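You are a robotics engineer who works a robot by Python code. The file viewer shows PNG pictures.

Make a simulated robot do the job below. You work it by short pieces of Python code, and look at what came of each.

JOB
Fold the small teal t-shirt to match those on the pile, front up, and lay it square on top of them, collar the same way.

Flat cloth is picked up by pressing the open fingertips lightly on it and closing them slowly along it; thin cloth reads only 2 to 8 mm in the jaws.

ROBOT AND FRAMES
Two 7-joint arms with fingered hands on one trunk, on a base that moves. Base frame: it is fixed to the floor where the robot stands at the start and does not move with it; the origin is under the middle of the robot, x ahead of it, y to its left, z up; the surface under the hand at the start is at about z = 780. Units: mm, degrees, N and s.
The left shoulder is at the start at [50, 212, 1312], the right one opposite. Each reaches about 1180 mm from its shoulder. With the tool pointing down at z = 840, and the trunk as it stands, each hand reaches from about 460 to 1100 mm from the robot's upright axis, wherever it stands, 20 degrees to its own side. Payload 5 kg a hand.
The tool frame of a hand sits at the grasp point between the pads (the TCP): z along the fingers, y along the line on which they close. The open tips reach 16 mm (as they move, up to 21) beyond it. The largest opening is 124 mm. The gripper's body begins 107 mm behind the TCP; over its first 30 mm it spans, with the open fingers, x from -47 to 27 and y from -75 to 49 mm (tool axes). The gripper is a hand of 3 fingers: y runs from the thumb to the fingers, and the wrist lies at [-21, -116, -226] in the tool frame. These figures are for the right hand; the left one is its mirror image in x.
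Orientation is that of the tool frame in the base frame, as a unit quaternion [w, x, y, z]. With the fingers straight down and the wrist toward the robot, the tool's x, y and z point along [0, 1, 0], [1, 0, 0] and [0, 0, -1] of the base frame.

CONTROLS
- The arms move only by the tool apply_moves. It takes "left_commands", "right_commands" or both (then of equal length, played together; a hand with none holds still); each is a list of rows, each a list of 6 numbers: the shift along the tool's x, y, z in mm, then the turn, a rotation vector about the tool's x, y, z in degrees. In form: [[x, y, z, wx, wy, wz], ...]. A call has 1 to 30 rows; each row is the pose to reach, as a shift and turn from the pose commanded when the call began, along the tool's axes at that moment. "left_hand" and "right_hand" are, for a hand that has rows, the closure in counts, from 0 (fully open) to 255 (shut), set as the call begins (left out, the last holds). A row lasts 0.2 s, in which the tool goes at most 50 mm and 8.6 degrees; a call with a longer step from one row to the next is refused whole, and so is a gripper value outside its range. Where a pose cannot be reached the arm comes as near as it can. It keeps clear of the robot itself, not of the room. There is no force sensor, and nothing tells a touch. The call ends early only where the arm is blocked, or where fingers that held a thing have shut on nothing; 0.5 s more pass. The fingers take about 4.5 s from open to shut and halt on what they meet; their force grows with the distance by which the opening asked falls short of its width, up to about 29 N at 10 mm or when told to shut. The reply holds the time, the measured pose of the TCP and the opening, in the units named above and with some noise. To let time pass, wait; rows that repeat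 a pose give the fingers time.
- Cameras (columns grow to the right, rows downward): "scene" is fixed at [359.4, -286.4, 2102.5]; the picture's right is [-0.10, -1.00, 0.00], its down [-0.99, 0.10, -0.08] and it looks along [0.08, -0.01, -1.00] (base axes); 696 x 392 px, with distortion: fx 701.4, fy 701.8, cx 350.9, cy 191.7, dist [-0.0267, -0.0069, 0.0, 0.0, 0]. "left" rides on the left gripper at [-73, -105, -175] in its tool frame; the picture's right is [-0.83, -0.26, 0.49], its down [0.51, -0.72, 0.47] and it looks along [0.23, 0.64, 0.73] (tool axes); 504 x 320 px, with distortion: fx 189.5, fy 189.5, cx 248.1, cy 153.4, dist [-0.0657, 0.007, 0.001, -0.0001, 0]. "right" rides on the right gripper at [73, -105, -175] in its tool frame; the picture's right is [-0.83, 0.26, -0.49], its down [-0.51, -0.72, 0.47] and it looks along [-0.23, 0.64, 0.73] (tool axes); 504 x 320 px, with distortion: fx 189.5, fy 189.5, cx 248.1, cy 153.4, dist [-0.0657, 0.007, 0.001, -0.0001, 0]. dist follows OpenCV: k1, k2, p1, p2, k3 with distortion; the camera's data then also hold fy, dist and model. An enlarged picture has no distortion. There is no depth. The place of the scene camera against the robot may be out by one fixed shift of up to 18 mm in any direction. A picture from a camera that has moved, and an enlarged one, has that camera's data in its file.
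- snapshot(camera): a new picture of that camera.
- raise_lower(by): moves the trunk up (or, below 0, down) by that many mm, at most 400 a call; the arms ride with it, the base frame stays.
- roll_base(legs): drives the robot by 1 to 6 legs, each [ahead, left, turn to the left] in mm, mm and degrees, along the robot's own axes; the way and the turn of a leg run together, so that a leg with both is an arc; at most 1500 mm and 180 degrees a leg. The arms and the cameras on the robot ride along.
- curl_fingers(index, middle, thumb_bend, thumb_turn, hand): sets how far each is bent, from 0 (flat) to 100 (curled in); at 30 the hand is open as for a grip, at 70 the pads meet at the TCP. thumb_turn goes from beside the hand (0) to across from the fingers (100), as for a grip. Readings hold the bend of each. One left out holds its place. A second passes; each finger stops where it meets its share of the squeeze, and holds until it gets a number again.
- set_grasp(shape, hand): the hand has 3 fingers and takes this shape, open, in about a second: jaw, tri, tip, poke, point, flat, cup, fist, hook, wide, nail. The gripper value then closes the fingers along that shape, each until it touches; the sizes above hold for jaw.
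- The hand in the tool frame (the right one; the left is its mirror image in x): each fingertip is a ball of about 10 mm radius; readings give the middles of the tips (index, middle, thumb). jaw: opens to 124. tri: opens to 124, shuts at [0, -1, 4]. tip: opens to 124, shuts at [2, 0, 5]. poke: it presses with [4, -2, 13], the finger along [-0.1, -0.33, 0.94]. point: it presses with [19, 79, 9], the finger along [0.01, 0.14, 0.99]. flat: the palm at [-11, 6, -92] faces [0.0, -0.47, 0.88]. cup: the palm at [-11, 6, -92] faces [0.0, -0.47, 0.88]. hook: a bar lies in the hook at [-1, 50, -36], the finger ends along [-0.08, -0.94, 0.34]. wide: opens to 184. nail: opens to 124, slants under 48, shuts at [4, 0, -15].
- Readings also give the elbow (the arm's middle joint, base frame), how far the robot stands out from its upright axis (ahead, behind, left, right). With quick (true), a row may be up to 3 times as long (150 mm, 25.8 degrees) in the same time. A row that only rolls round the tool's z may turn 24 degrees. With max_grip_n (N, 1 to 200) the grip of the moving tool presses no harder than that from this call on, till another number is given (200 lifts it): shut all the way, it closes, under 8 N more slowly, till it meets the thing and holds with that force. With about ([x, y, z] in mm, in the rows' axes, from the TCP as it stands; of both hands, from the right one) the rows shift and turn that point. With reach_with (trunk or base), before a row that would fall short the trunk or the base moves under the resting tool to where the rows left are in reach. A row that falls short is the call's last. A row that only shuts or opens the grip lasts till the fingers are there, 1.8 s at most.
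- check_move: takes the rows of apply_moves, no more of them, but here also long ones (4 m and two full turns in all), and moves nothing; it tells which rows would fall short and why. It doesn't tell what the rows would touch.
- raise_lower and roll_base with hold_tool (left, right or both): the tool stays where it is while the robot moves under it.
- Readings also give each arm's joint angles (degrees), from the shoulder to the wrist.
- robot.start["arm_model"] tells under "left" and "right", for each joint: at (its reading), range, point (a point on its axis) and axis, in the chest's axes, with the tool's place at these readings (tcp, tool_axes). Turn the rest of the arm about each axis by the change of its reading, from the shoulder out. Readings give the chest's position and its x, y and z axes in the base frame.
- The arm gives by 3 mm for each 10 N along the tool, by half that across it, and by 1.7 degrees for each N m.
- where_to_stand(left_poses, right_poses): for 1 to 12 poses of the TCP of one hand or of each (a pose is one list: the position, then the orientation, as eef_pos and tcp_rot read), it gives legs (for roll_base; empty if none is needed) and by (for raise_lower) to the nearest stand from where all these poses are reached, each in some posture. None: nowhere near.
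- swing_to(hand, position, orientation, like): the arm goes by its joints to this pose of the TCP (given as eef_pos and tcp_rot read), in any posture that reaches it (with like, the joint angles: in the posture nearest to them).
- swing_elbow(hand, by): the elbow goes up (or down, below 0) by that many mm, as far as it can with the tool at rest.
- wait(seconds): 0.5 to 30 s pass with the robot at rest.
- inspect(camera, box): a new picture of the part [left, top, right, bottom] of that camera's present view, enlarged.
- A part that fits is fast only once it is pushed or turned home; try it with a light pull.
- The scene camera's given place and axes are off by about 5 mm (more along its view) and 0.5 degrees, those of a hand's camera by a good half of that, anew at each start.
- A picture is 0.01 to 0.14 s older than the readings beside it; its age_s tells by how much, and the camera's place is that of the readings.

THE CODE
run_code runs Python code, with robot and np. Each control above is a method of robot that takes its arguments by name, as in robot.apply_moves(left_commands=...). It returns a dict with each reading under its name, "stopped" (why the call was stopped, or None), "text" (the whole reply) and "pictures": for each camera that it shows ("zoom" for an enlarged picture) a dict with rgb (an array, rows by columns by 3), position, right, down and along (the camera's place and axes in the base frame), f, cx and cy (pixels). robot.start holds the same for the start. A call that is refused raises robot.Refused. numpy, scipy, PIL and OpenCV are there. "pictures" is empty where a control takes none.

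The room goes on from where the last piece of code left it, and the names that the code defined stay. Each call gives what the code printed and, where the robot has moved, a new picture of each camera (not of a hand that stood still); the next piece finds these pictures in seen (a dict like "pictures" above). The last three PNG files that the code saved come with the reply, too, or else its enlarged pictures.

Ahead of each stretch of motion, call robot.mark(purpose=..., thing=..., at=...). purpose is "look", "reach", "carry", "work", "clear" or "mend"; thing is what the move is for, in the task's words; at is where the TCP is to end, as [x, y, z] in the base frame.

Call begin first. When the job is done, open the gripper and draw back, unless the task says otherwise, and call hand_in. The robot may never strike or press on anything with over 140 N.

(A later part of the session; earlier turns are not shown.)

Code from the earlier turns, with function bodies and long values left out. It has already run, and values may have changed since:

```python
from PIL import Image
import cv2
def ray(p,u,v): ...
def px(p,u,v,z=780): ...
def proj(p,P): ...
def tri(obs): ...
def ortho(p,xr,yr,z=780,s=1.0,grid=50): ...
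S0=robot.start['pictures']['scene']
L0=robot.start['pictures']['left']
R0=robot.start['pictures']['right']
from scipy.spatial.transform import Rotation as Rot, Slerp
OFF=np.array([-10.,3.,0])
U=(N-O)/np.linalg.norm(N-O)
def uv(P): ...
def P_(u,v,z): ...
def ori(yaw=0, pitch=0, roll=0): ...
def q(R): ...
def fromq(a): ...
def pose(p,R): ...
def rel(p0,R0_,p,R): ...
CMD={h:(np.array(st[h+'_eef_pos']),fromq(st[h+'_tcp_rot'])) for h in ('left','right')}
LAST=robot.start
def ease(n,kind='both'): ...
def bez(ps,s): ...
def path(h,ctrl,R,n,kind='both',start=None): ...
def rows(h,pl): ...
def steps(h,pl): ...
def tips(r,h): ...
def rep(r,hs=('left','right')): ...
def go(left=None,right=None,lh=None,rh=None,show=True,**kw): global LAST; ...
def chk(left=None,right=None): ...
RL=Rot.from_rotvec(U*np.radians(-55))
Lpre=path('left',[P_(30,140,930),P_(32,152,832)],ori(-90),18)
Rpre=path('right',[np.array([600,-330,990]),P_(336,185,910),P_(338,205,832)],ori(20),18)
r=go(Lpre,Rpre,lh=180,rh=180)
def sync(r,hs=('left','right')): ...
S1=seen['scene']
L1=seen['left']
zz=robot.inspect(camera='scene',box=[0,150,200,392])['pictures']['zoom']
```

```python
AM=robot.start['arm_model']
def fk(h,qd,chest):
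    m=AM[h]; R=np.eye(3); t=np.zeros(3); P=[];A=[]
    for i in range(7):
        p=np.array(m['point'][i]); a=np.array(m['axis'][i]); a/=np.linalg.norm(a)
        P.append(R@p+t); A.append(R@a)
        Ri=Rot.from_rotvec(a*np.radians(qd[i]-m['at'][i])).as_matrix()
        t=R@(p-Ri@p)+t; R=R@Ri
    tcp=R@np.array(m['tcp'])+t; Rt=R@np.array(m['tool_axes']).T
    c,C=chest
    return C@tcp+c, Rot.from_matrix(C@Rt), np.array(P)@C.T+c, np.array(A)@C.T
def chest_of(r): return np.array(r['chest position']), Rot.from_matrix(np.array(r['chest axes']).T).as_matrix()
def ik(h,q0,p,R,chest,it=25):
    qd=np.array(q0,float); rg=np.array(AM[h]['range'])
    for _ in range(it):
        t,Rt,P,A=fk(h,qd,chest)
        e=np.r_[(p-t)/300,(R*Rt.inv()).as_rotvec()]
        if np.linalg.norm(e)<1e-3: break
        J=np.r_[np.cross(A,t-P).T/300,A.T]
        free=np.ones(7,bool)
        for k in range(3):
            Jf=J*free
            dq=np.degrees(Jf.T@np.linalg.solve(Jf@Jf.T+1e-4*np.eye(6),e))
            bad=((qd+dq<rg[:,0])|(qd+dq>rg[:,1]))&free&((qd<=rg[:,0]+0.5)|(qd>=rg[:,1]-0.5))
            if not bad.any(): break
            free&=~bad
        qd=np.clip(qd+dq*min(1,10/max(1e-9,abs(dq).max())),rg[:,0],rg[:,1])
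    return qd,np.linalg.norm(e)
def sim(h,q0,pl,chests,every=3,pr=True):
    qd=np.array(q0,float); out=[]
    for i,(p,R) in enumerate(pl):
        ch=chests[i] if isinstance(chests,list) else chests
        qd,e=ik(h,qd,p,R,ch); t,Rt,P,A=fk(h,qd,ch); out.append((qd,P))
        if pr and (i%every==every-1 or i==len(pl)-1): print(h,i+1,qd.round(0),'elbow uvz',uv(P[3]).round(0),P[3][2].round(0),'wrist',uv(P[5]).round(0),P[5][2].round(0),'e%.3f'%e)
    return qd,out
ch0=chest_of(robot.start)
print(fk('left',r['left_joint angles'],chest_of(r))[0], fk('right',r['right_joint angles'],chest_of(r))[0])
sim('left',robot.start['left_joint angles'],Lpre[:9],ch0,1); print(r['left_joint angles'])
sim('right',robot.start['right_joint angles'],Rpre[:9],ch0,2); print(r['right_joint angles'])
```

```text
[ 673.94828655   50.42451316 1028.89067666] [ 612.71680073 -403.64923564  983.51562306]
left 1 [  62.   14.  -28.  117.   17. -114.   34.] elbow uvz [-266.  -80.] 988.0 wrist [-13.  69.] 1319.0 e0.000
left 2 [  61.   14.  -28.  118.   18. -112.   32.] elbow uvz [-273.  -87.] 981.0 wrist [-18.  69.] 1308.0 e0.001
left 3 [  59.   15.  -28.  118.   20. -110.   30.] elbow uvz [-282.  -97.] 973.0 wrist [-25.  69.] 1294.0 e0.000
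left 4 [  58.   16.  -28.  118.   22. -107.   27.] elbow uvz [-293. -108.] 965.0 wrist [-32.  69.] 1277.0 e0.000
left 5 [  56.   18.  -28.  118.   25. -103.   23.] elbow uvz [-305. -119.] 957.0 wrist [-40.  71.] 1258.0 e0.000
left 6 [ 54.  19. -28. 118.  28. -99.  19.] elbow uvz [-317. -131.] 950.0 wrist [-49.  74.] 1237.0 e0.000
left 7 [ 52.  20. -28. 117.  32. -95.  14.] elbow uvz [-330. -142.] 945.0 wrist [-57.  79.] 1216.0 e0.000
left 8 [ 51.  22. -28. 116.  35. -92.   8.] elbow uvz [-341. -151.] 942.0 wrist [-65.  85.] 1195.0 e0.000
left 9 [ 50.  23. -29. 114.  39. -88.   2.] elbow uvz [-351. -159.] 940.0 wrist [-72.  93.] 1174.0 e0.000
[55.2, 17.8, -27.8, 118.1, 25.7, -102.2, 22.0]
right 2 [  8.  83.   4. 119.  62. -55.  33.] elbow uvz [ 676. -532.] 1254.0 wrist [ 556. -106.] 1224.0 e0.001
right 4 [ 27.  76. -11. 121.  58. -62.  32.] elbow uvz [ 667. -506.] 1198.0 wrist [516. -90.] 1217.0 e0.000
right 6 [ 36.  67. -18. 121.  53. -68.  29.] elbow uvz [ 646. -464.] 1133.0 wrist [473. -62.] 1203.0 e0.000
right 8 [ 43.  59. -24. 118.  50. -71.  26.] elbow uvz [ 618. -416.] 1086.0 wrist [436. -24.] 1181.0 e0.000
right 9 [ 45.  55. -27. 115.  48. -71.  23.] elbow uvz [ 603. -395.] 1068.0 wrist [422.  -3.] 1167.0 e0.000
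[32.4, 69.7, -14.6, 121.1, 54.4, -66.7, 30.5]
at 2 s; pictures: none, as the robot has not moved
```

```python
def moved(ch,a,l,t,base=(0,0,0),dz=0):
    Rz=Rot.from_euler('z',t,degrees=True).as_matrix(); b=np.array([base[0],base[1],0.])
    d=Rot.from_euler('z',base[2],degrees=True).apply([a,l,dz])
    return Rz@(ch[0]-b)+b+d, Rz@ch[1]
def chain(start,wps,n=6):
    out=[]; p0,R0_=start
    for p,R in wps:
        sl=Slerp([0,1],Rot.concatenate([R0_,R]))
        out+=[(p0+(p-p0)*s,sl(s)) for s in np.arange(1,n+1)/n]; p0,R0_=p,R
    return out
LW=[(P_(32,152,797),ori(-90)),(P_(45,90,845),ori(-90,0,25)),(P_(45,42,803),ori(-90,0,50)),(P_(35,-60,880),ori(-90,0,35)),(P_(35,-152,797),ori(-90,0,20)),(P_(45,-90,845),ori(-90,0,-15)),(P_(45,-42,803),ori(-90,0,-45))]
RW=[(P_(338,210,797),ori(20)),(P_(340,87,890),ori(10,15)),(P_(340,-25,810),ori(0,30)),(P_(340,-120,880),ori(0,15)),(P_(338,-210,797),ori(0)),(P_(340,-87,890),ori(0,-10)),(P_(340,25,810),ori(0,-20))]
ch1=chest_of(r)
for a,l,t in [(0,-200,8),(-40,-220,8)]:
    print('stand',a,l,t, uv([a,l,0]).round(0))
    chs=[moved(ch1,a*s,l*s,t*s) for s in np.arange(1,9)/8]
    for h,WW in (('left',LW),('right',RW)):
        qd,_=sim(h,r[h+'_joint angles'],[CMD[h]]*8,chs,8)
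        sim(h,qd,chain(CMD[h],WW),chs[-1],6)
```

```text
stand 0 -200 8 [ 183. -538.]
left 8 [ 54.  26. -19. 114.  39. -96.   8.] elbow uvz [-228. -216.] 972.0 wrist [-41.  69.] 1255.0 e0.000
left 6 [ 51.  28. -29.  85.  72. -86. -64.] elbow uvz [-237. -238.] 961.0 wrist [-84. 173.] 1023.0 e0.001
left 12 [ 35.  35. -24. 113.  60. -70. -64.] elbow uvz [-294. -349.] 937.0 wrist [-71.  14.] 1058.0 e0.000
left 18 [ 15.  37. -21. 122.  45. -41. -78.] elbow uvz [-308. -489.] 921.0 wrist [ -71. -117.] 964.0 e0.000
left 24 [ 12.  43. -15. 138.  50. -61. -60.] elbow uvz [-350. -502.] 956.0 wrist [ -81. -172.] 1077.0 e0.000
left 30 [  4.  45. -17. 136.  53. -63. -58.] elbow uvz [-357. -552.] 967.0 wrist [ -81. -209.] 1016.0 e0.000
left 36 [ 33.  37. -24. 117.  79. -93. -41.] elbow uvz [-308. -367.] 942.0 wrist [-71. -11.] 1057.0 e0.000
left 42 [  45.   28.  -31.   86.   92. -108.  -37.] elbow uvz [-238. -277.] 936.0 wrist [-71. 133.] 947.0 e0.000
right 8 [ 40.  58. -23. 133.  39. -86.  48.] elbow uvz [ 793. -368.] 1073.0 wrist [488. -76.] 1209.0 e0.000
right 6 [ 52.  35. -42.  97.  34. -63.  20.] elbow uvz [ 650. -253.] 982.0 wrist [398. 108.] 1023.0 e0.000
right 12 [ 35.  43. -34. 127.  13. -68.  43.] elbow uvz [ 707. -367.] 969.0 wrist [391. -77.] 1078.0 e0.000
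right 18 [  6.  38. -32. 132. -33. -55.  62.] elbow uvz [ 674. -551.] 926.0 wrist [ 361. -238.] 947.0 e0.000
right 24 [ 32.  56. -61. 144. -15. -80.  76.] elbow uvz [ 775. -411.] 1029.0 wrist [ 356. -267.] 1036.0 e0.134
right 30 [ 21.  56. -59. 144.  -9. -81.  74.] elbow uvz [ 773. -463.] 1018.0 wrist [ 356. -314.] 1003.0 e0.076
right 36 [ 42.  51. -46. 141.  28. -96.  63.] elbow uvz [ 748. -347.] 1020.0 wrist [ 361. -162.] 1132.0 e0.000
right 42 [ 49.  42. -47. 117.  37. -91.  52.] elbow uvz [ 696. -289.] 997.0 wrist [361.  -7.] 1062.0 e0.000
stand -40 -220 8 [ 197. -580.]
left 8 [ 57.  26. -19. 107.  40. -94.   5.] elbow uvz [-211. -240.] 986.0 wrist [-41.  69.] 1255.0 e0.000
left 6 [ 56.  26. -29.  77.  72. -87. -69.] elbow uvz [-207. -250.] 976.0 wrist [-84. 173.] 1023.0 e0.001
left 12 [ 39.  34. -24. 107.  62. -71. -68.] elbow uvz [-269. -364.] 941.0 wrist [-71.  14.] 1058.0 e0.000
left 18 [ 19.  36. -20. 117.  50. -43. -82.] elbow uvz [-285. -502.] 917.0 wrist [ -71. -117.] 964.0 e0.000
left 24 [ 17.  42. -14. 133.  54. -62. -64.] elbow uvz [-330. -516.] 951.0 wrist [ -81. -172.] 1077.0 e0.000
left 30 [  9.  44. -16. 132.  57. -64. -61.] elbow uvz [-337. -566.] 958.0 wrist [ -81. -209.] 1016.0 e0.000
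left 36 [ 37.  36. -25. 111.  81. -95. -44.] elbow uvz [-286. -382.] 946.0 wrist [-71. -11.] 1057.0 e0.000
left 42 [  50.   27.  -31.   78.   91. -110.  -41.] elbow uvz [-212. -287.] 950.0 wrist [-71. 133.] 947.0 e0.000
right 8 [ 46.  53. -27. 127.  37. -87.  46.] elbow uvz [ 780. -371.] 1054.0 wrist [488. -76.] 1209.0 e0.000
right 6 [ 56.  31. -43.  90.  35. -62.  18.] elbow uvz [ 637. -263.] 986.0 wrist [398. 108.] 1023.0 e0.000
right 12 [ 40.  40. -36. 122.  13. -67.  41.] elbow uvz [ 699. -374.] 964.0 wrist [391. -77.] 1078.0 e0.000
right 18 [ 13.  36. -35. 128. -30. -56.  61.] elbow uvz [ 673. -551.] 911.0 wrist [ 361. -238.] 947.0 e0.000
right 24 [ 20.  45. -41. 144. -10. -81.  59.] elbow uvz [ 733. -501.] 959.0 wrist [ 360. -285.] 1063.0 e0.025
right 30 [ 25.  53. -57. 143.  -4. -84.  71.] elbow uvz [ 772. -486.] 1001.0 wrist [ 359. -326.] 1023.0 e0.000
right 36 [ 45.  46. -46. 136.  29. -97.  60.] elbow uvz [ 737. -361.] 1006.0 wrist [ 361. -162.] 1132.0 e0.000
right 42 [ 52.  38. -47. 110.  36. -91.  49.] elbow uvz [ 682. -304.] 990.0 wrist [361.  -7.] 1062.0 e0.000
at 2 s; pictures: none, as the robot has not moved
```

```python
print('wall at floor',uv(px(S0,133,346,0)).round(0),uv(px(S0,142,390,0)).round(0))
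print('table front edge',uv(px(S0,135,344)+OFF).round(0),uv(px(S0,450,267)+OFF).round(0),'left end',uv(px(S0,9,372)+OFF).round(0))
def swivel(h,qd,p,R,ch,dz):
    qd=np.array(qd,float); z0=fk(h,qd,ch)[2][3][2]; rg=np.array(AM[h]['range'])
    for _ in range(400):
        t,Rt,P,A=fk(h,qd,ch)
        if (P[3][2]-z0-dz)*np.sign(dz)>=0: break
        J=np.r_[np.cross(A,t-P).T/300,A.T]; n=np.linalg.svd(J)[2][-1]
        s=np.sign((fk(h,qd+n*0.1,ch)[2][3][2]-P[3][2])*dz)
        q2=qd+n*s
        if ((q2<rg[:,0])|(q2>rg[:,1])).any(): break
        qd,_=ik(h,q2,p,R,ch)
    return qd
for a,l,t,up in [(-30,-240,8,0),(-30,-240,8,200),(-30,-240,8,330)]:
    print('stand',a,l,t,up, uv([a,l,0]).round(0))
    chs=[moved(ch1,a*s,l*s,t*s) for s in np.arange(1,9)/8]
    h='left'
    qd,_=sim(h,r[h+'_joint angles'],[CMD[h]]*8,chs,8)
    if up: qd=swivel(h,qd,*CMD[h],chs[-1],up); print(qd.round(0),uv(fk(h,qd,chs[-1])[2][3]).round(0))
    sim(h,qd,chain(CMD[h],LW),chs[-1],6)
h='right'
qd,_=sim(h,r[h+'_joint angles'],[CMD[h]]*8,chs,8); sim(h,qd,chain(CMD[h],RW),chs[-1],6)
Image.fromarray(cv2.resize(seen['right']['rgb'],None,fx=2,fy=2,interpolation=cv2.INTER_CUBIC)).save('r.png')
zz=robot.inspect(camera='scene',box=[420,0,696,392])['pictures']['zoom']
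Image.fromarray(cv2.resize(zz['rgb'],None,fx=1.6,fy=1.6,interpolation=cv2.INTER_CUBIC)).save('a.png')
```

```text
wall at floor [-379. -327.] [-381. -459.]
table front edge [-120. -285.] [ 486. -285.] left end [-363. -280.]
stand -30 -240 8 0 [ 218. -573.]
left 8 [ 56.  27. -17. 108.  41. -94.   4.] elbow uvz [-203. -243.] 986.0 wrist [-41.  69.] 1255.0 e0.000
left 6 [ 54.  27. -27.  78.  72. -87. -70.] elbow uvz [-198. -252.] 975.0 wrist [-84. 173.] 1023.0 e0.001
left 12 [ 38.  35. -21. 108.  64. -71. -69.] elbow uvz [-258. -370.] 943.0 wrist [-71.  14.] 1058.0 e0.000
left 18 [ 17.  37. -17. 117.  53. -43. -85.] elbow uvz [-270. -510.] 920.0 wrist [ -71. -117.] 964.0 e0.000
left 24 [ 14.  44. -11. 133.  57. -61. -66.] elbow uvz [-318. -527.] 959.0 wrist [ -81. -172.] 1077.0 e0.000
left 30 [  5.  45. -13. 132.  59. -64. -63.] elbow uvz [-324. -576.] 969.0 wrist [ -81. -209.] 1016.0 e0.000
left 36 [ 36.  38. -23. 111.  82. -95. -45.] elbow uvz [-280. -387.] 952.0 wrist [-71. -11.] 1057.0 e0.000
left 42 [  49.   29.  -31.   79.   92. -110.  -42.] elbow uvz [-205. -289.] 952.0 wrist [-71. 133.] 947.0 e0.000
stand -30 -240 8 200 [ 218. -573.]
left 8 [ 56.  27. -17. 108.  41. -94.   4.] elbow uvz [-203. -243.] 986.0 wrist [-41.  69.] 1255.0 e0.000
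[ 83.  53. -63. 108.  61. -66.  26.] [-355. -236.]
left 6 [ 74.  42. -67.  78. 100. -64. -68.] elbow uvz [-289. -212.] 1101.0 wrist [-84. 173.] 1023.0 e0.000
left 12 [ 67.  57. -67. 108.  78. -41. -57.] elbow uvz [-374. -302.] 1124.0 wrist [-71.  14.] 1058.0 e0.000
left 18 [ 44.  60. -58. 117.  31. -20. -41.] elbow uvz [-392. -400.] 1077.0 wrist [ -71. -117.] 964.0 e0.000
left 24 [ 50.  72. -60. 133.  49. -32. -37.] elbow uvz [-437. -420.] 1165.0 wrist [ -81. -172.] 1077.0 e0.000
left 30 [ 45.  72. -66. 132.  55. -34. -38.] elbow uvz [-437. -433.] 1155.0 wrist [ -81. -209.] 1016.0 e0.000
left 36 [ 64.  58. -65. 111. 100. -66. -45.] elbow uvz [-382. -320.] 1121.0 wrist [-71. -11.] 1057.0 e0.000
left 42 [ 68.  42. -69.  79. 117. -89. -47.] elbow uvz [-287. -234.] 1069.0 wrist [-71. 133.] 947.0 e0.000
stand -30 -240 8 330 [ 218. -573.]
left 8 [ 56.  27. -17. 108.  41. -94.   4.] elbow uvz [-203. -243.] 986.0 wrist [-41.  69.] 1255.0 e0.000
[ 112.   55. -100.  108.   68.  -49.   35.] [-367. -225.]
left 6 [ 90.  44. -94.  78. 117. -52. -73.] elbow uvz [-299. -179.] 1183.0 wrist [-84. 173.] 1023.0 e0.000
left 12 [  93.   58. -101.  108.   84.  -26.  -53.] elbow uvz [-380. -256.] 1225.0 wrist [-71.  14.] 1058.0 e0.000
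left 18 [ 58.  63. -76. 117.  14. -17. -18.] elbow uvz [-403. -365.] 1121.0 wrist [ -71. -117.] 964.0 e0.000
left 24 [ 74.  74. -88. 133.  42. -27. -26.] elbow uvz [-442. -388.] 1215.0 wrist [ -81. -172.] 1077.0 e0.000
left 30 [ 70.  73. -94. 132.  49. -27. -28.] elbow uvz [-440. -392.] 1200.0 wrist [ -81. -209.] 1016.0 e0.000
left 36 [ 86.  60. -93. 111. 109. -54. -49.] elbow uvz [-391. -281.] 1202.0 wrist [-71. -11.] 1057.0 e0.000
left 42 [ 83.  44. -94.  79. 131. -79. -54.] elbow uvz [-297. -195.] 1142.0 wrist [-71. 133.] 947.0 e0.000
right 8 [ 47.  51. -29. 129.  35. -90.  47.] elbow uvz [ 791. -355.] 1045.0 wrist [488. -76.] 1209.0 e0.000
right 6 [ 56.  30. -45.  91.  33. -63.  20.] elbow uvz [ 650. -253.] 983.0 wrist [398. 108.] 1023.0 e0.000
right 12 [ 41.  38. -38. 122.  11. -69.  42.] elbow uvz [ 710. -360.] 958.0 wrist [391. -77.] 1078.0 e0.000
right 18 [ 15.  35. -38. 128. -32. -59.  62.] elbow uvz [ 690. -533.] 908.0 wrist [ 361. -238.] 947.0 e0.000
right 24 [ 24.  44. -47. 144. -13. -84.  61.] elbow uvz [ 743. -475.] 951.0 wrist [ 359. -284.] 1062.0 e0.029
right 30 [ 28.  51. -62. 143.  -6. -88.  73.] elbow uvz [ 780. -460.] 990.0 wrist [ 359. -326.] 1023.0 e0.000
right 36 [ 47.  44. -49. 136.  28. -99.  63.] elbow uvz [ 746. -339.] 1002.0 wrist [ 361. -162.] 1132.0 e0.000
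right 42 [ 53.  37. -50. 111.  36. -92.  52.] elbow uvz [ 696. -288.] 991.0 wrist [361.  -7.] 1062.0 e0.000
at 2 s; pictures: r.png, a.png
```

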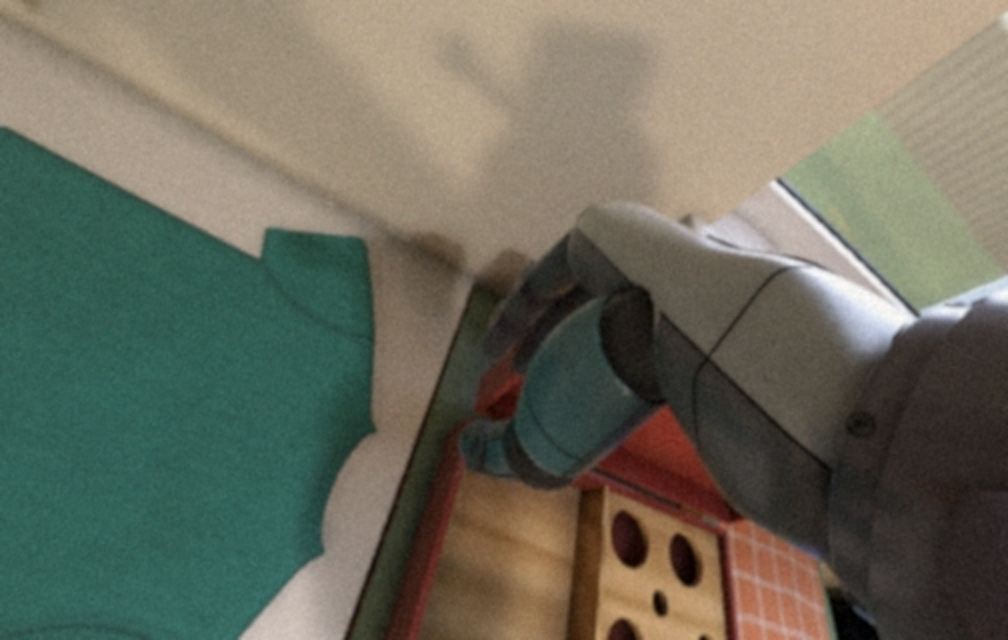

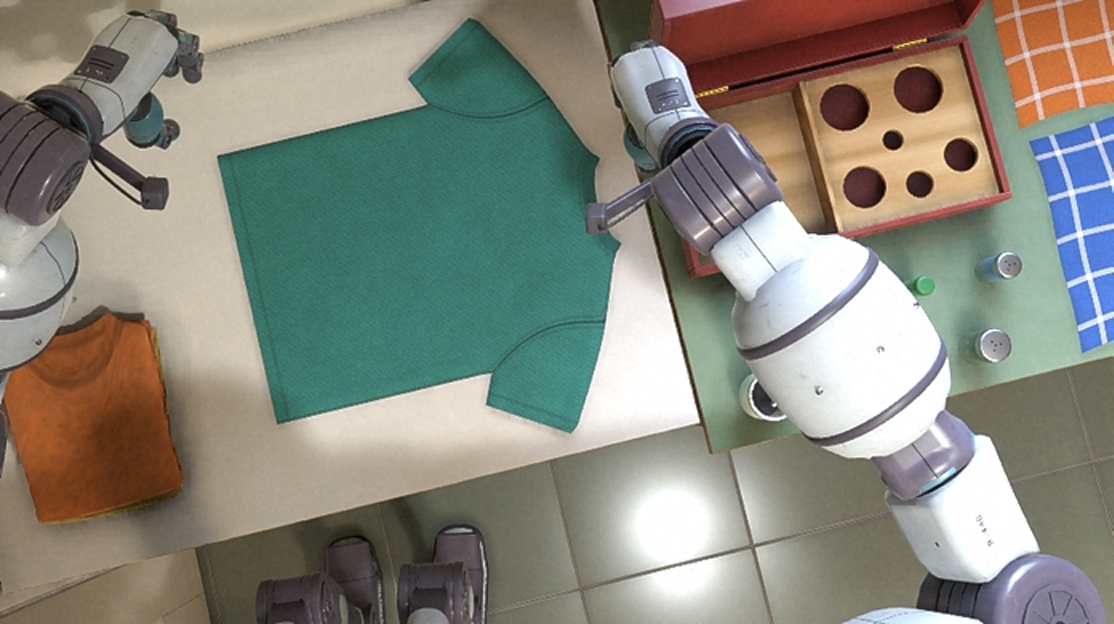

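```python
import itertools,time
t0=time.time()
def base_from_uv(u,v): p=P_(u,v,0); return p[0],p[1]
for (u_,v_,t) in [(260,-600,8),(300,-590,8),(260,-620,0),(300,-600,20),(260,-600,20),(280,-630,-5)]:
    a,l=base_from_uv(u_,v_)
    chs=[moved(ch1,a*s,l*s,t*s) for s in np.arange(1,5)/4]
    line=f'{u_,v_,t} legs {a:.0f},{l:.0f}: '
    for h,WW in (('left',LW),('right',RW)):
        qd,_=sim(h,r[h+'_joint angles'],[CMD[h]]*4,chs,pr=False)
        if h=='right': qd=swivel(h,qd,*CMD[h],chs[-1],120)
        pl=chain(CMD[h],WW,3)
        qd,out=sim(h,qd,pl,chs[-1],pr=False)
        E=np.array([list(uv(P[3]))+[P[3][2]] for _,P in out]); Q=np.array([a_ for a_,_ in out])
        err=max(np.linalg.norm(fk(h,qq,chs[-1])[0]-p) for qq,(p,R) in zip(Q,pl))
        line+=f'{h}: u {E[:,0].min():.0f}..{E[:,0].max():.0f} zmin {E[:,2].min():.0f} elb {Q[:,3].min():.0f}..{Q[:,3].max():.0f} j6 {Q[:,5].min():.0f} err {err:.1f} | '
    print(line)
print(time.time()-t0)
```

```text
(260, -600, 8) legs -51,-285: left: u -290..-158 zmin 922 elb 71..129 j6 -112 err 0.2 | right: u 703..814 zmin 972 elb 85..141 j6 -100 err 0.2 | 
(300, -590, 8) legs -35,-323: left: u -263..-137 zmin 926 elb 71..128 j6 -113 err 0.2 | right: u 718..832 zmin 948 elb 86..140 j6 -104 err 0.1 | 
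(260, -620, 0) legs -71,-288: left: u -293..-161 zmin 930 elb 72..129 j6 -111 err 0.2 | right: u 673..793 zmin 960 elb 76..136 j6 -98 err 0.1 | 
(300, -600, 20) legs -45,-325: left: u -235..-107 zmin 908 elb 58..122 j6 -115 err 0.2 | right: u 738..846 zmin 973 elb 92..144 j6 -102 err 0.2 | 
(260, -600, 20) legs -51,-285: left: u -264..-133 zmin 905 elb 60..124 j6 -115 err 0.2 | right: u 724..832 zmin 1008 elb 93..144 j6 -96 err 12.3 | 
(280, -630, -5) legs -78,-309: left: u -277..-150 zmin 933 elb 73..129 j6 -110 err 0.2 | right: u 660..788 zmin 947 elb 69..132 j6 -99 err 0.1 | 
0.5644676685333252
at 2 s; pictures: none, as the robot has not moved
```

```python
robot.mark(purpose='mend',thing='stand clear of the side wall, in front of the teal t-shirt',at=[float(a) for a in CMD['right'][0]])
r=robot.roll_base(legs=[[-50,-315,8]],hold_tool='both'); LAST=r
print(r['text']); rep(r)
```

```text
time: 9.0
left_eef_pos: [676.8, 51.3, 1029.0]
left_tcp_rot: [0.003, 0.813, 0.582, 0.002]
left_opening: 38.9
left_shape: jaw
left_bend: [59.0, 58.0, 57.0, 100.0]
left_fingertips: [[-8.6, 28.2, 3.7], [15.1, 27.3, 4.6], [0.1, -28.9, 2.4]]
left_joint angles: [54.7, 32.3, -12.6, 104.8, 46.7, -91.4, -2.1]
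left_elbow: [219.0, 183.9, 997.0]
right_eef_pos: [613.1, -404.1, 983.2]
right_tcp_rot: [0.002, 0.667, 0.745, -0.002]
right_opening: 38.2
right_shape: jaw
right_bend: [59.0, 58.0, 58.0, 100.0]
right_fingertips: [[8.2, 28.3, 4.8], [-15.0, 28.1, 5.6], [-0.2, -29.0, 3.5]]
right_joint angles: [52.2, 41.8, -35.4, 127.9, 29.1, -96.7, 49.8]
right_elbow: [311.9, -787.8, 1014.9]
trunk travel left (down, up): [-499.0, 65.0]
robot x, y, heading: [-27.7, -314.8, 7.7]
stands out: [830.0, 260.0, 550.0, 610.0]
chest position: [1.8, -310.0, 1318.4]
chest axes: [[0.9327, 0.127, -0.3374], [-0.1349, 0.9909, 0.0], [0.3344, 0.0456, 0.9413]]
t 9.0 stopped None
left pos [ 676.8   51.3 1029. ] uv [ 28.7 167.8] err [ 2.9  1.5 -0.8] rot err [-0.1 -0.1 -0.4] open 38.9 bend [59.0, 58.0, 57.0, 100.0]
   tips tool [[-8.6, 28.2, 3.7], [15.1, 27.3, 4.6], [0.1, -28.9, 2.4]] uvz [[49.1, 189.1, 1025.5], [27.6, 199.0, 1024.6], [15.6, 142.0, 1026.4]]
   joints [54.7, 32.3, -12.6, 104.8, 46.7, -91.4, -2.1] elbow [219.0, 183.9, 997.0]
right pos [ 613.1 -404.1  983.2] uv [470.7  40.9] err [ 0.4  0.  -0.4] rot err [-0.3 -0.  -0. ] open 38.2 bend [59.0, 58.0, 58.0, 100.0]
   tips tool [[8.2, 28.3, 4.8], [-15.0, 28.1, 5.6], [-0.2, -29.0, 3.5]] uvz [[463.4, 69.4, 978.3], [486.5, 68.5, 977.7], [470.0, 11.9, 979.7]]
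   joints [52.2, 41.8, -35.4, 127.9, 29.1, -96.7, 49.8] elbow [311.9, -787.8, 1014.9]
at 9 s; pictures: scene, right
```

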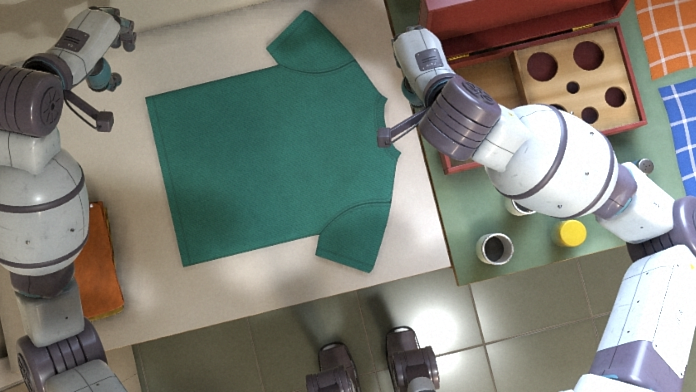

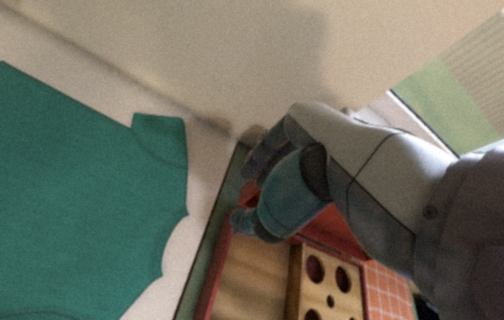

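```python
sync(r)
zz=robot.inspect(camera='scene',box=[535,200,651,265])['pictures']['zoom']
Image.fromarray(cv2.resize(zz['rgb'],None,fx=1.6,fy=1.6,interpolation=cv2.INTER_CUBIC)).save('a.png')
zy=zz
Image.fromarray(cv2.resize(S1['rgb'][140:270,540:696],None,fx=6,fy=6,interpolation=cv2.INTER_CUBIC)).save('b.png')
print('nadir',proj(S0,[359.4,-286.4,780]),proj(zy,[359.4,-286.4,780]))
ch=chest_of(r)
Lpre=path('left',[P_(30,155,920),P_(32,152,832)],ori(-90),13)
Rpre=path('right',[P_(390,110,970),P_(338,200,900),P_(338,205,832)],ori(20),13)
sim('left',r['left_joint angles'],Lpre,ch,2); sim('right',r['right_joint angles'],Rpre,ch,2)
print(uv(px(S0,570,233,880)),uv(px(S0,593,180,880)))
```

```text
nadir [350.9        246.45541514] [-1093.7         276.0516349]
left 2 [ 54.  33. -13. 103.  50. -89.  -8.] elbow uvz [-170. -274.] 993.0 wrist [-52.  78.] 1235.0 e0.000
left 4 [ 52.  33. -13. 100.  56. -87. -19.] elbow uvz [-174. -283.] 989.0 wrist [-65.  90.] 1202.0 e0.000
left 6 [ 52.  33. -15.  95.  63. -86. -34.] elbow uvz [-175. -287.] 987.0 wrist [-78. 109.] 1161.0 e0.000
left 8 [ 52.  33. -17.  88.  69. -87. -49.] elbow uvz [-170. -282.] 987.0 wrist [-85. 132.] 1120.0 e0.000
left 10 [ 54.  32. -20.  82.  73. -90. -62.] elbow uvz [-163. -272.] 990.0 wrist [-87. 154.] 1086.0 e0.000
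left 12 [ 55.  31. -22.  78.  75. -92. -71.] elbow uvz [-156. -262.] 993.0 wrist [-85. 170.] 1063.0 e0.000
left 13 [ 56.  31. -23.  77.  75. -92. -73.] elbow uvz [-154. -259.] 993.0 wrist [-84. 173.] 1058.0 e0.000
right 2 [ 54.  39. -37. 125.  29. -96.  48.] elbow uvz [ 791. -294.] 1010.0 wrist [471. -57.] 1204.0 e0.000
right 4 [ 57.  35. -40. 119.  28. -92.  45.] elbow uvz [ 761. -269.] 1005.0 wrist [444. -20.] 1190.0 e0.000
right 6 [ 59.  31. -43. 110.  27. -87.  40.] elbow uvz [ 729. -246.] 1000.0 wrist [418.  25.] 1162.0 e0.000
right 8 [ 60.  27. -45. 102.  28. -80.  35.] elbow uvz [ 703. -231.] 997.0 wrist [401.  66.] 1126.0 e0.000
right 10 [ 61.  26. -47.  96.  29. -73.  30.] elbow uvz [ 689. -226.] 993.0 wrist [395.  92.] 1090.0 e0.000
right 12 [ 60.  25. -48.  92.  30. -69.  26.] elbow uvz [ 684. -227.] 990.0 wrist [397. 102.] 1064.0 e0.001
right 13 [ 60.  25. -48.  92.  30. -68.  26.] elbow uvz [ 684. -228.] 989.0 wrist [398. 103.] 1058.0 e0.000
[ 695.5657089  -261.59969074] [ 759.15554771 -181.51062455]
at 9 s; pictures: a.png, b.png
```

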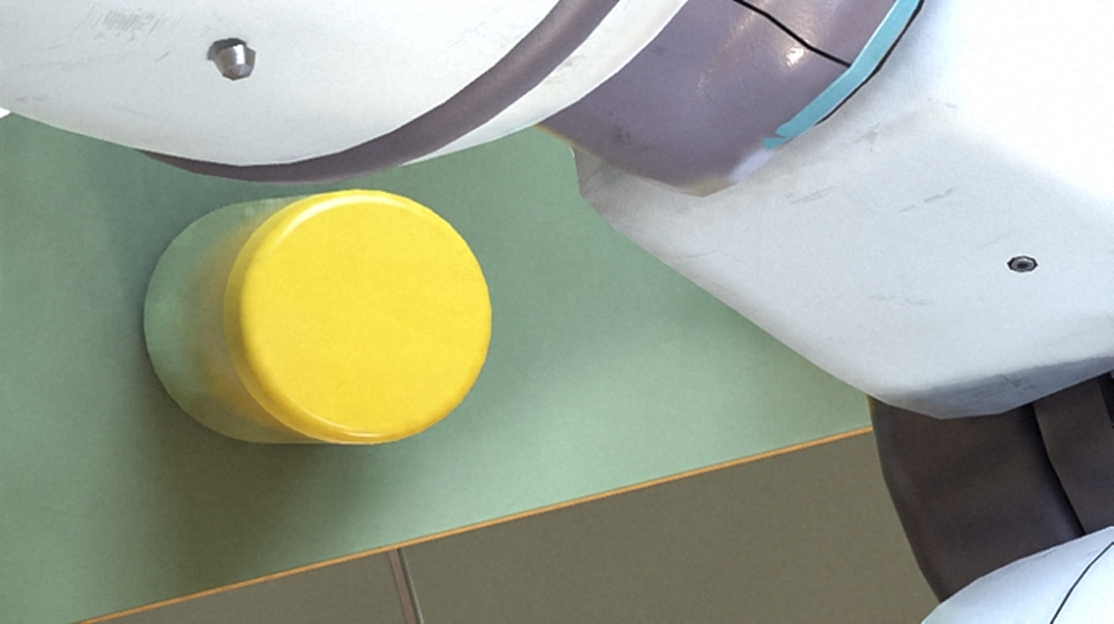

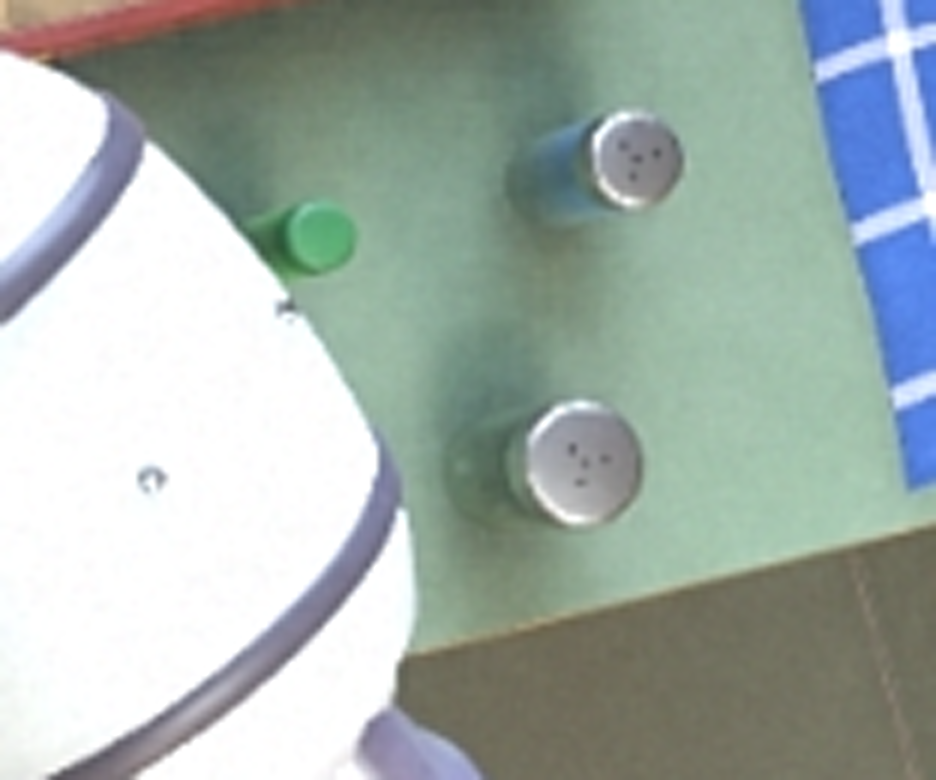

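```python
robot.mark(purpose='reach',thing='teal t-shirt: far hem corner and far sleeve',at=[float(a) for a in Rpre[-1][0]])
Lpre=path('left',[P_(30,155,920),P_(32,152,825)],ori(-90),13)
Rpre=path('right',[P_(390,110,970),P_(338,200,900),P_(338,205,825)],ori(20),13)
r=go(Lpre,Rpre)
def big(p,name,s=2): Image.fromarray(cv2.resize(p['rgb'],None,fx=s,fy=s,interpolation=cv2.INTER_CUBIC)).save(name)
zl=robot.inspect(camera='left',box=[190,120,380,260])['pictures']['zoom']; big(zl,'l.png')
zr=robot.inspect(camera='right',box=[124,120,314,260])['pictures']['zoom']; big(zr,'r.png')
```

```text
t 12.0 stopped None
left pos [661.2  45.9 825.2] uv [ 31.9 151.6] err [-0.5  0.1  0.2] rot err [-0.3 -0.3  0.1] open 38.9 bend [59.0, 58.0, 57.0, 100.0]
   tips tool [[-8.6, 28.2, 3.7], [15.1, 27.3, 4.6], [0.1, -28.9, 2.4]] uvz [[60.1, 143.0, 821.6], [59.2, 166.7, 820.8], [3.0, 151.6, 822.6]]
   joints [55.1, 31.1, -22.7, 76.2, 75.0, -91.7, -73.9] elbow [226.0, 172.0, 992.1]
right pos [ 757.1 -249.5  825.4] uv [337.8 205.1] err [0.1 0.2 0.4] rot err [ 0.   0.3 -0.3] open 38.2 bend [59.0, 58.0, 58.0, 100.0]
   tips tool [[8.2, 28.3, 4.8], [-15.0, 28.1, 5.6], [-0.2, -29.0, 3.5]] uvz [[320.5, 229.0, 820.5], [342.4, 236.6, 819.7], [347.7, 177.9, 822.0]]
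   joints [59.5, 24.6, -47.7, 90.9, 29.7, -68.1, 25.2] elbow [374.1, -649.9, 985.0]
at 12 s; pictures: scene, right, left, l.png, r.png
```

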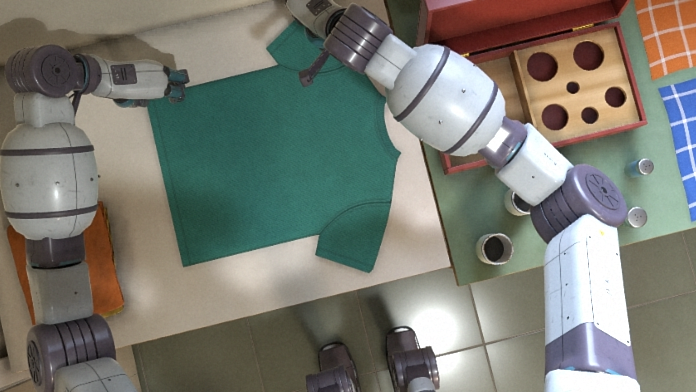

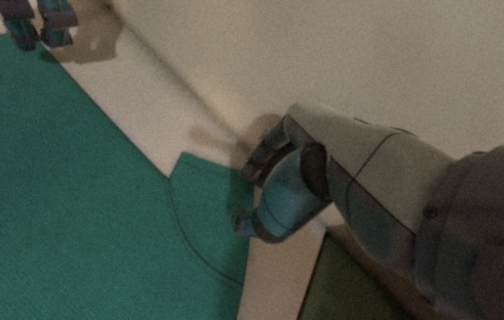

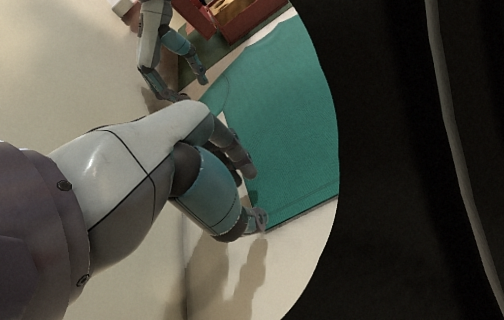

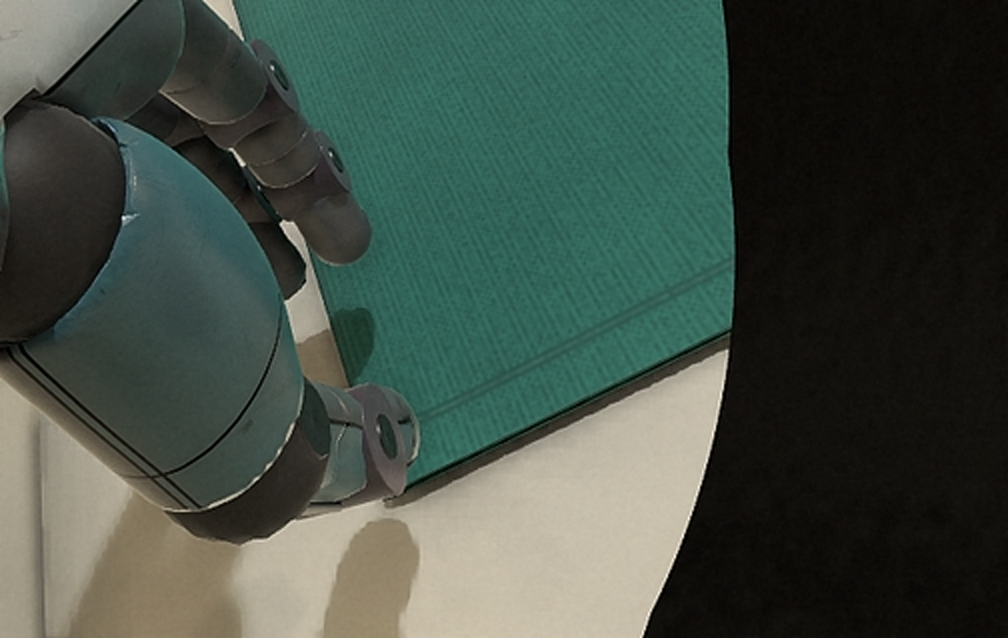

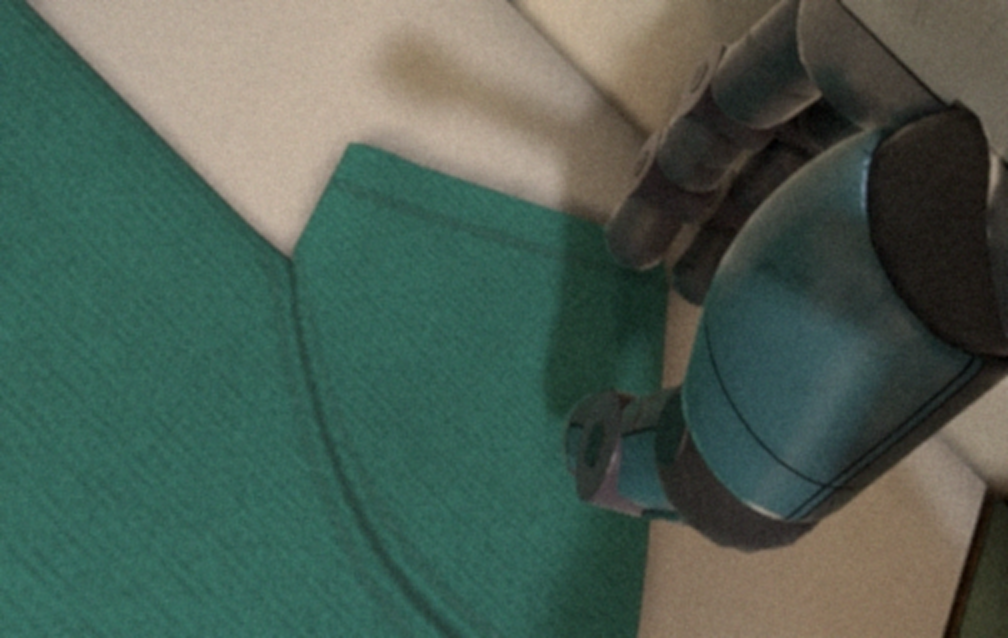

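```python
for n,a in {'hem1':(410,487),'hem2':(730,331),'side1':(348,385),'side2':(235,5),'side3':(312,255)}.items(): print(n,uv(px(zl,a[0]/2,a[1]/2,782)).round(1))
for n,a in {'slvLo':(352,143),'pit':(292,258),'cuff':(600,222),'top1':(668,270),'top2':(640,636),'side':(25,0)}.items(): print(n,uv(px(zr,a[0]/2,a[1]/2,782)).round(1))
print('tri slvLo',tri([(zr,352/2,143/2),(R0,161/2,178/2)]),'pit',tri([(zr,292/2,258/2),(R0,155/2,207/2)]))
def draw(p,Ps,name,s=2,rad=10):
    im=cv2.resize(p['rgb'],None,fx=s,fy=s,interpolation=cv2.INTER_CUBIC)
    for P in Ps:
        a=proj(p,P); d=(np.asarray(P)-p['position'])@p['along']
        cv2.circle(im,(int(a[0]*s),int(a[1]*s)),max(2,int(rad*p['f']/d*s)),(255,0,0),1)
    Image.fromarray(im).save(name)
tl=tips(r,'left'); tr=tips(r,'right')
draw(zl,list(tl)+[np.r_[t[:2],782] for t in tl],'l.png'); draw(zr,list(tr)+[np.r_[t[:2],782] for t in tr],'r.png')
zh=robot.inspect(camera='left',box=[255,195,339,248])['pictures']['zoom']; big(zh,'a.png')
```

```text
hem1 [ -1.  158.7]
hem2 [-0.6 66.1]
side1 [ 34.  167.6]
side2 [223.3 167.4]
side3 [ 82.4 166.6]
slvLo [244.3 203.4]
pit [261.4 167.3]
cuff [312.5 249.1]
top1 [340.1 255.7]
top2 [396.4 164.6]
side [164.8 163.7]
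tri slvLo (array([ 741.85097986, -154.54102682,  776.00523019]), array([3.3, 3.3])) pit (array([ 709.66470761, -175.37293079,  771.51227981]), array([3.2, 3.2]))
at 12 s; pictures: l.png, r.png, a.png
```

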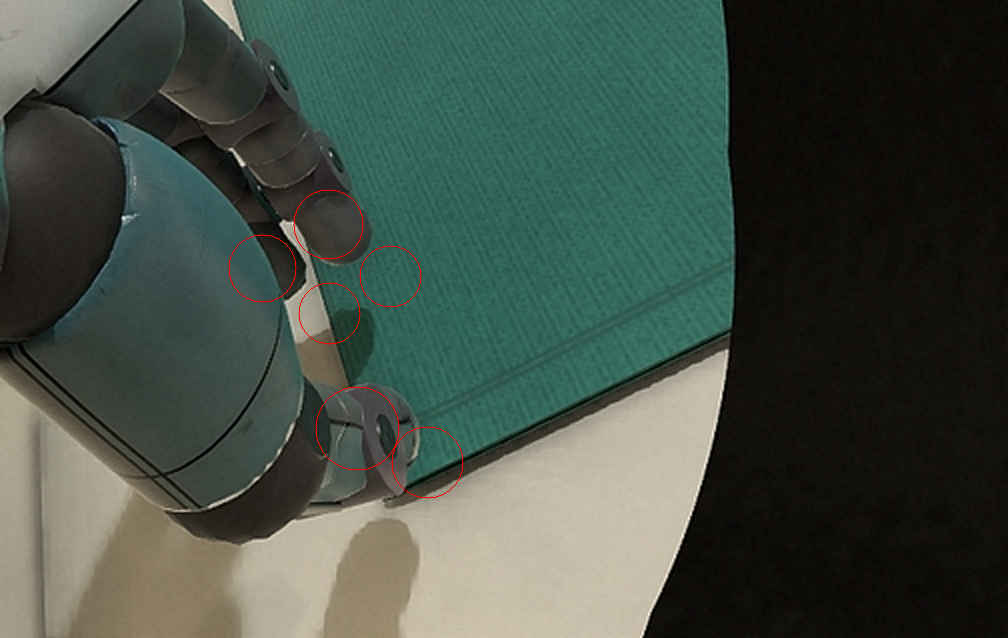

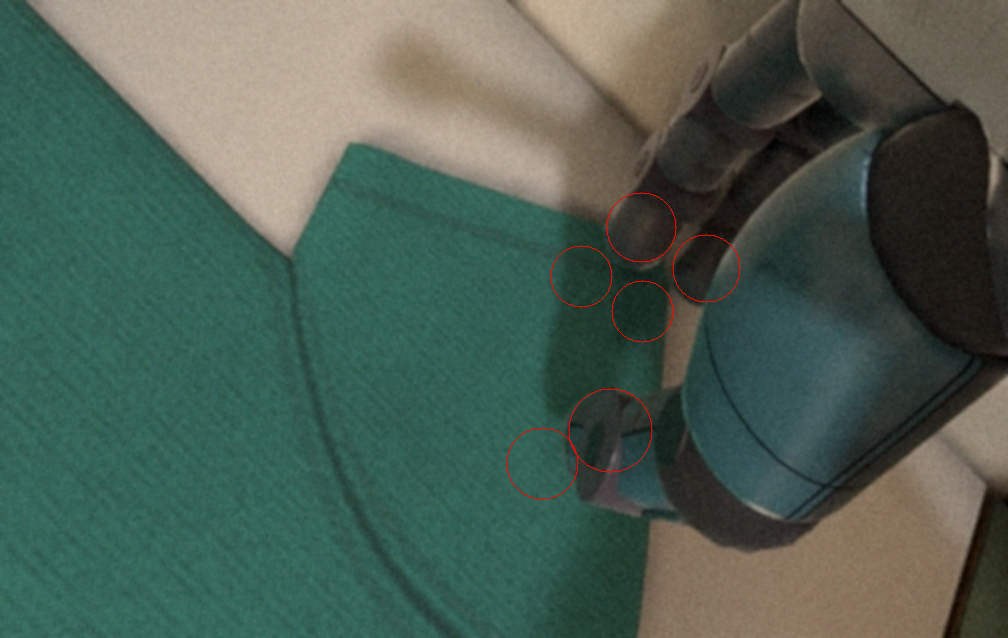

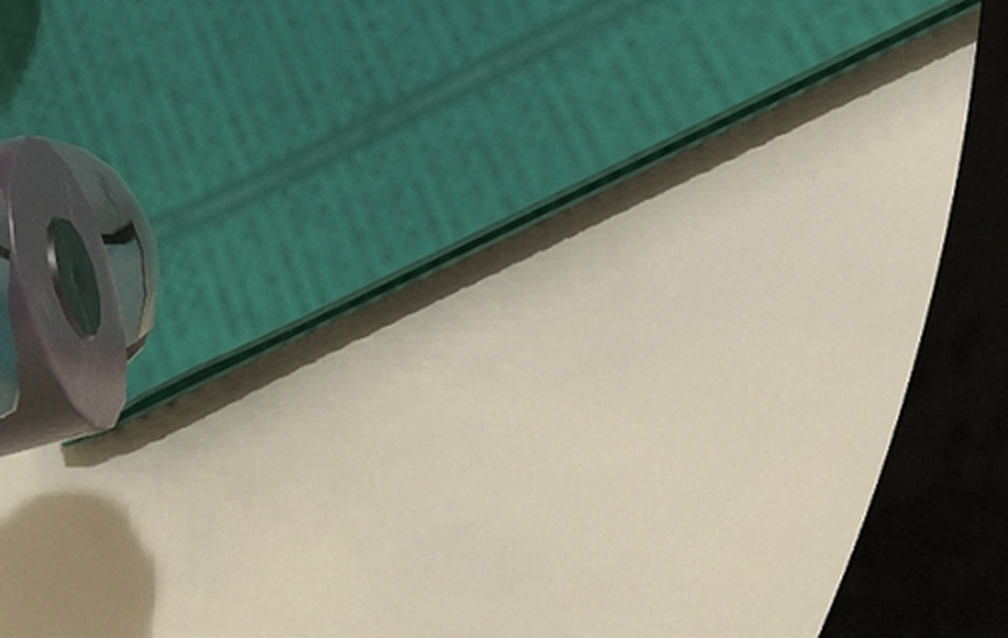

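```python
Ld=path('left',[P_(36,153,796)],ori(-90,2),6,'out'); Rd=path('right',[P_(335,207,796)],ori(20,2),6,'out')
robot.mark(purpose='reach',thing='teal t-shirt: far hem corner and far sleeve',at=[float(a) for a in Rd[-1][0]])
r=go(Ld,Rd)
def look(hs=('left','right'),rad=0):
    out={}
    for h in hs:
        box=[190,120,380,260] if h=='left' else [124,120,314,260]
        z=robot.inspect(camera=h,box=box)['pictures']['zoom']; big(z,h[0]+'.png'); out[h]=z
    return out
Z=look()
```

```text
t 13.6 stopped None
left pos [663.1  41.6 799.2] uv [ 36.4 152.8] err [-0.1 -0.4  3.2] rot err [ 0.2 -0.3  0.2] open 36.7 bend [61.0, 60.0, 59.0, 100.0]
   tips tool [[-7.6, 25.5, 4.3], [14.7, 24.5, 4.4], [0.2, -24.2, 1.7]] uvz [[62.0, 145.4, 795.7], [60.9, 167.6, 795.7], [12.2, 153.0, 796.7]]
   joints [54.2, 30.0, -22.6, 73.3, 75.3, -89.8, -76.7] elbow [224.9, 164.1, 984.1]
right pos [ 757.6 -246.4  798.1] uv [334.8 206.1] err [-1.   0.1  2.1] rot err [0.2 0.3 0.2] open 38.2 bend [59.0, 58.0, 58.0, 100.0]
   tips tool [[8.2, 28.3, 4.8], [-15.0, 28.1, 5.6], [-0.1, -27.6, 3.1]] uvz [[317.2, 229.9, 794.2], [339.1, 237.8, 793.3], [344.3, 180.3, 794.1]]
   joints [57.4, 24.3, -47.9, 89.3, 27.7, -63.4, 24.9] elbow [363.0, -648.1, 974.0]
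at 14 s; pictures: scene, right, left, l.png, r.png
```

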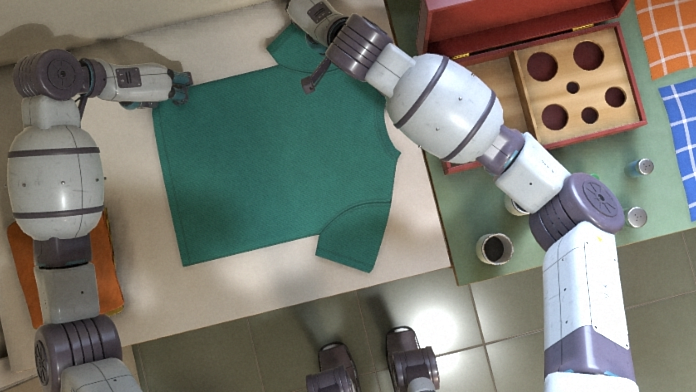

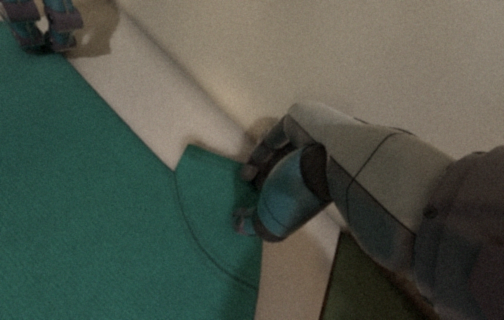

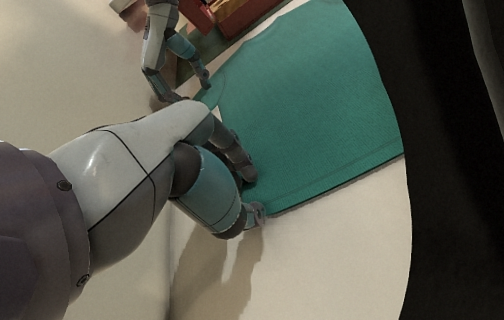

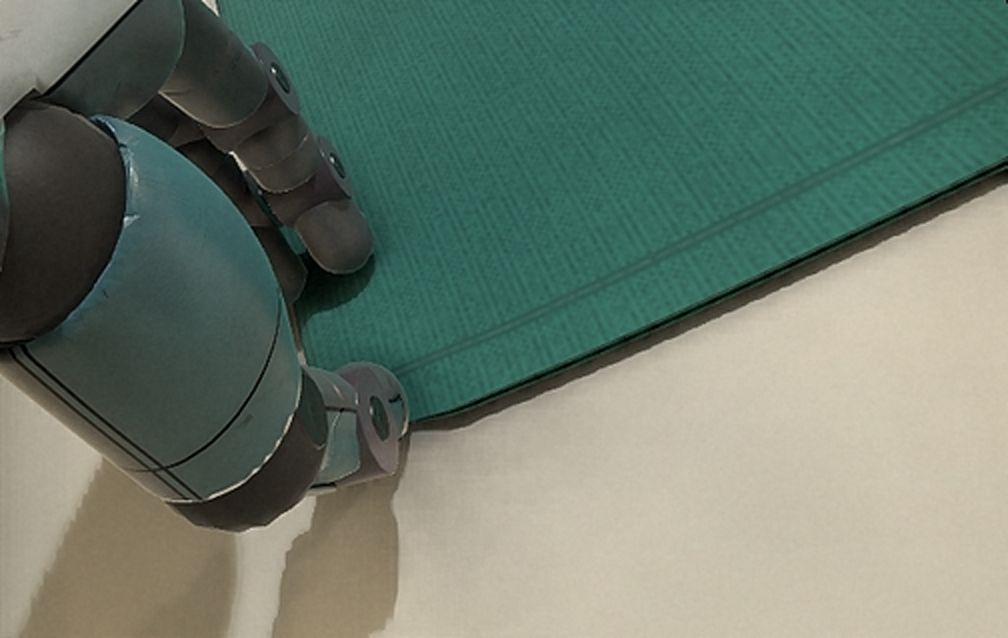

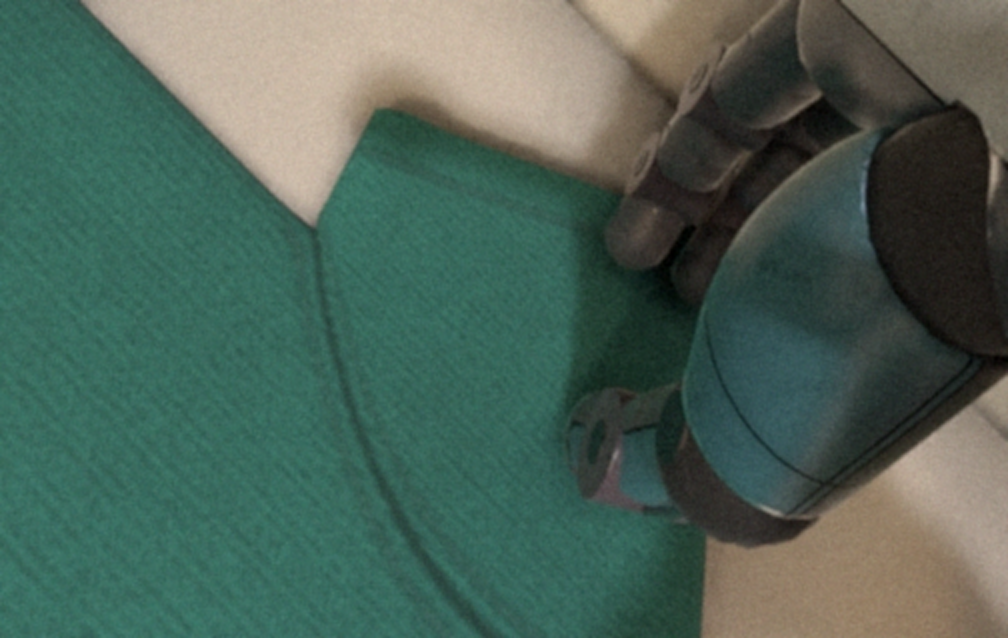

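```python
c=proj(seen['left'],r['right_eef_pos']); print(c)
z=robot.inspect(camera='left',box=[int(c[0]-42),int(c[1]-32),int(c[0]+42),int(c[1]+21)])['pictures']['zoom']; big(z,'a.png')
z=robot.inspect(camera='left',box=[215,150,299,203])['pictures']['zoom']; big(z,'b.png')
z=robot.inspect(camera='right',box=[0,10,100,75])['pictures']['zoom']; big(z,'c.png')
```

```text
[195.75587275  91.57916072]
at 14 s; pictures: a.png, b.png, c.png
```

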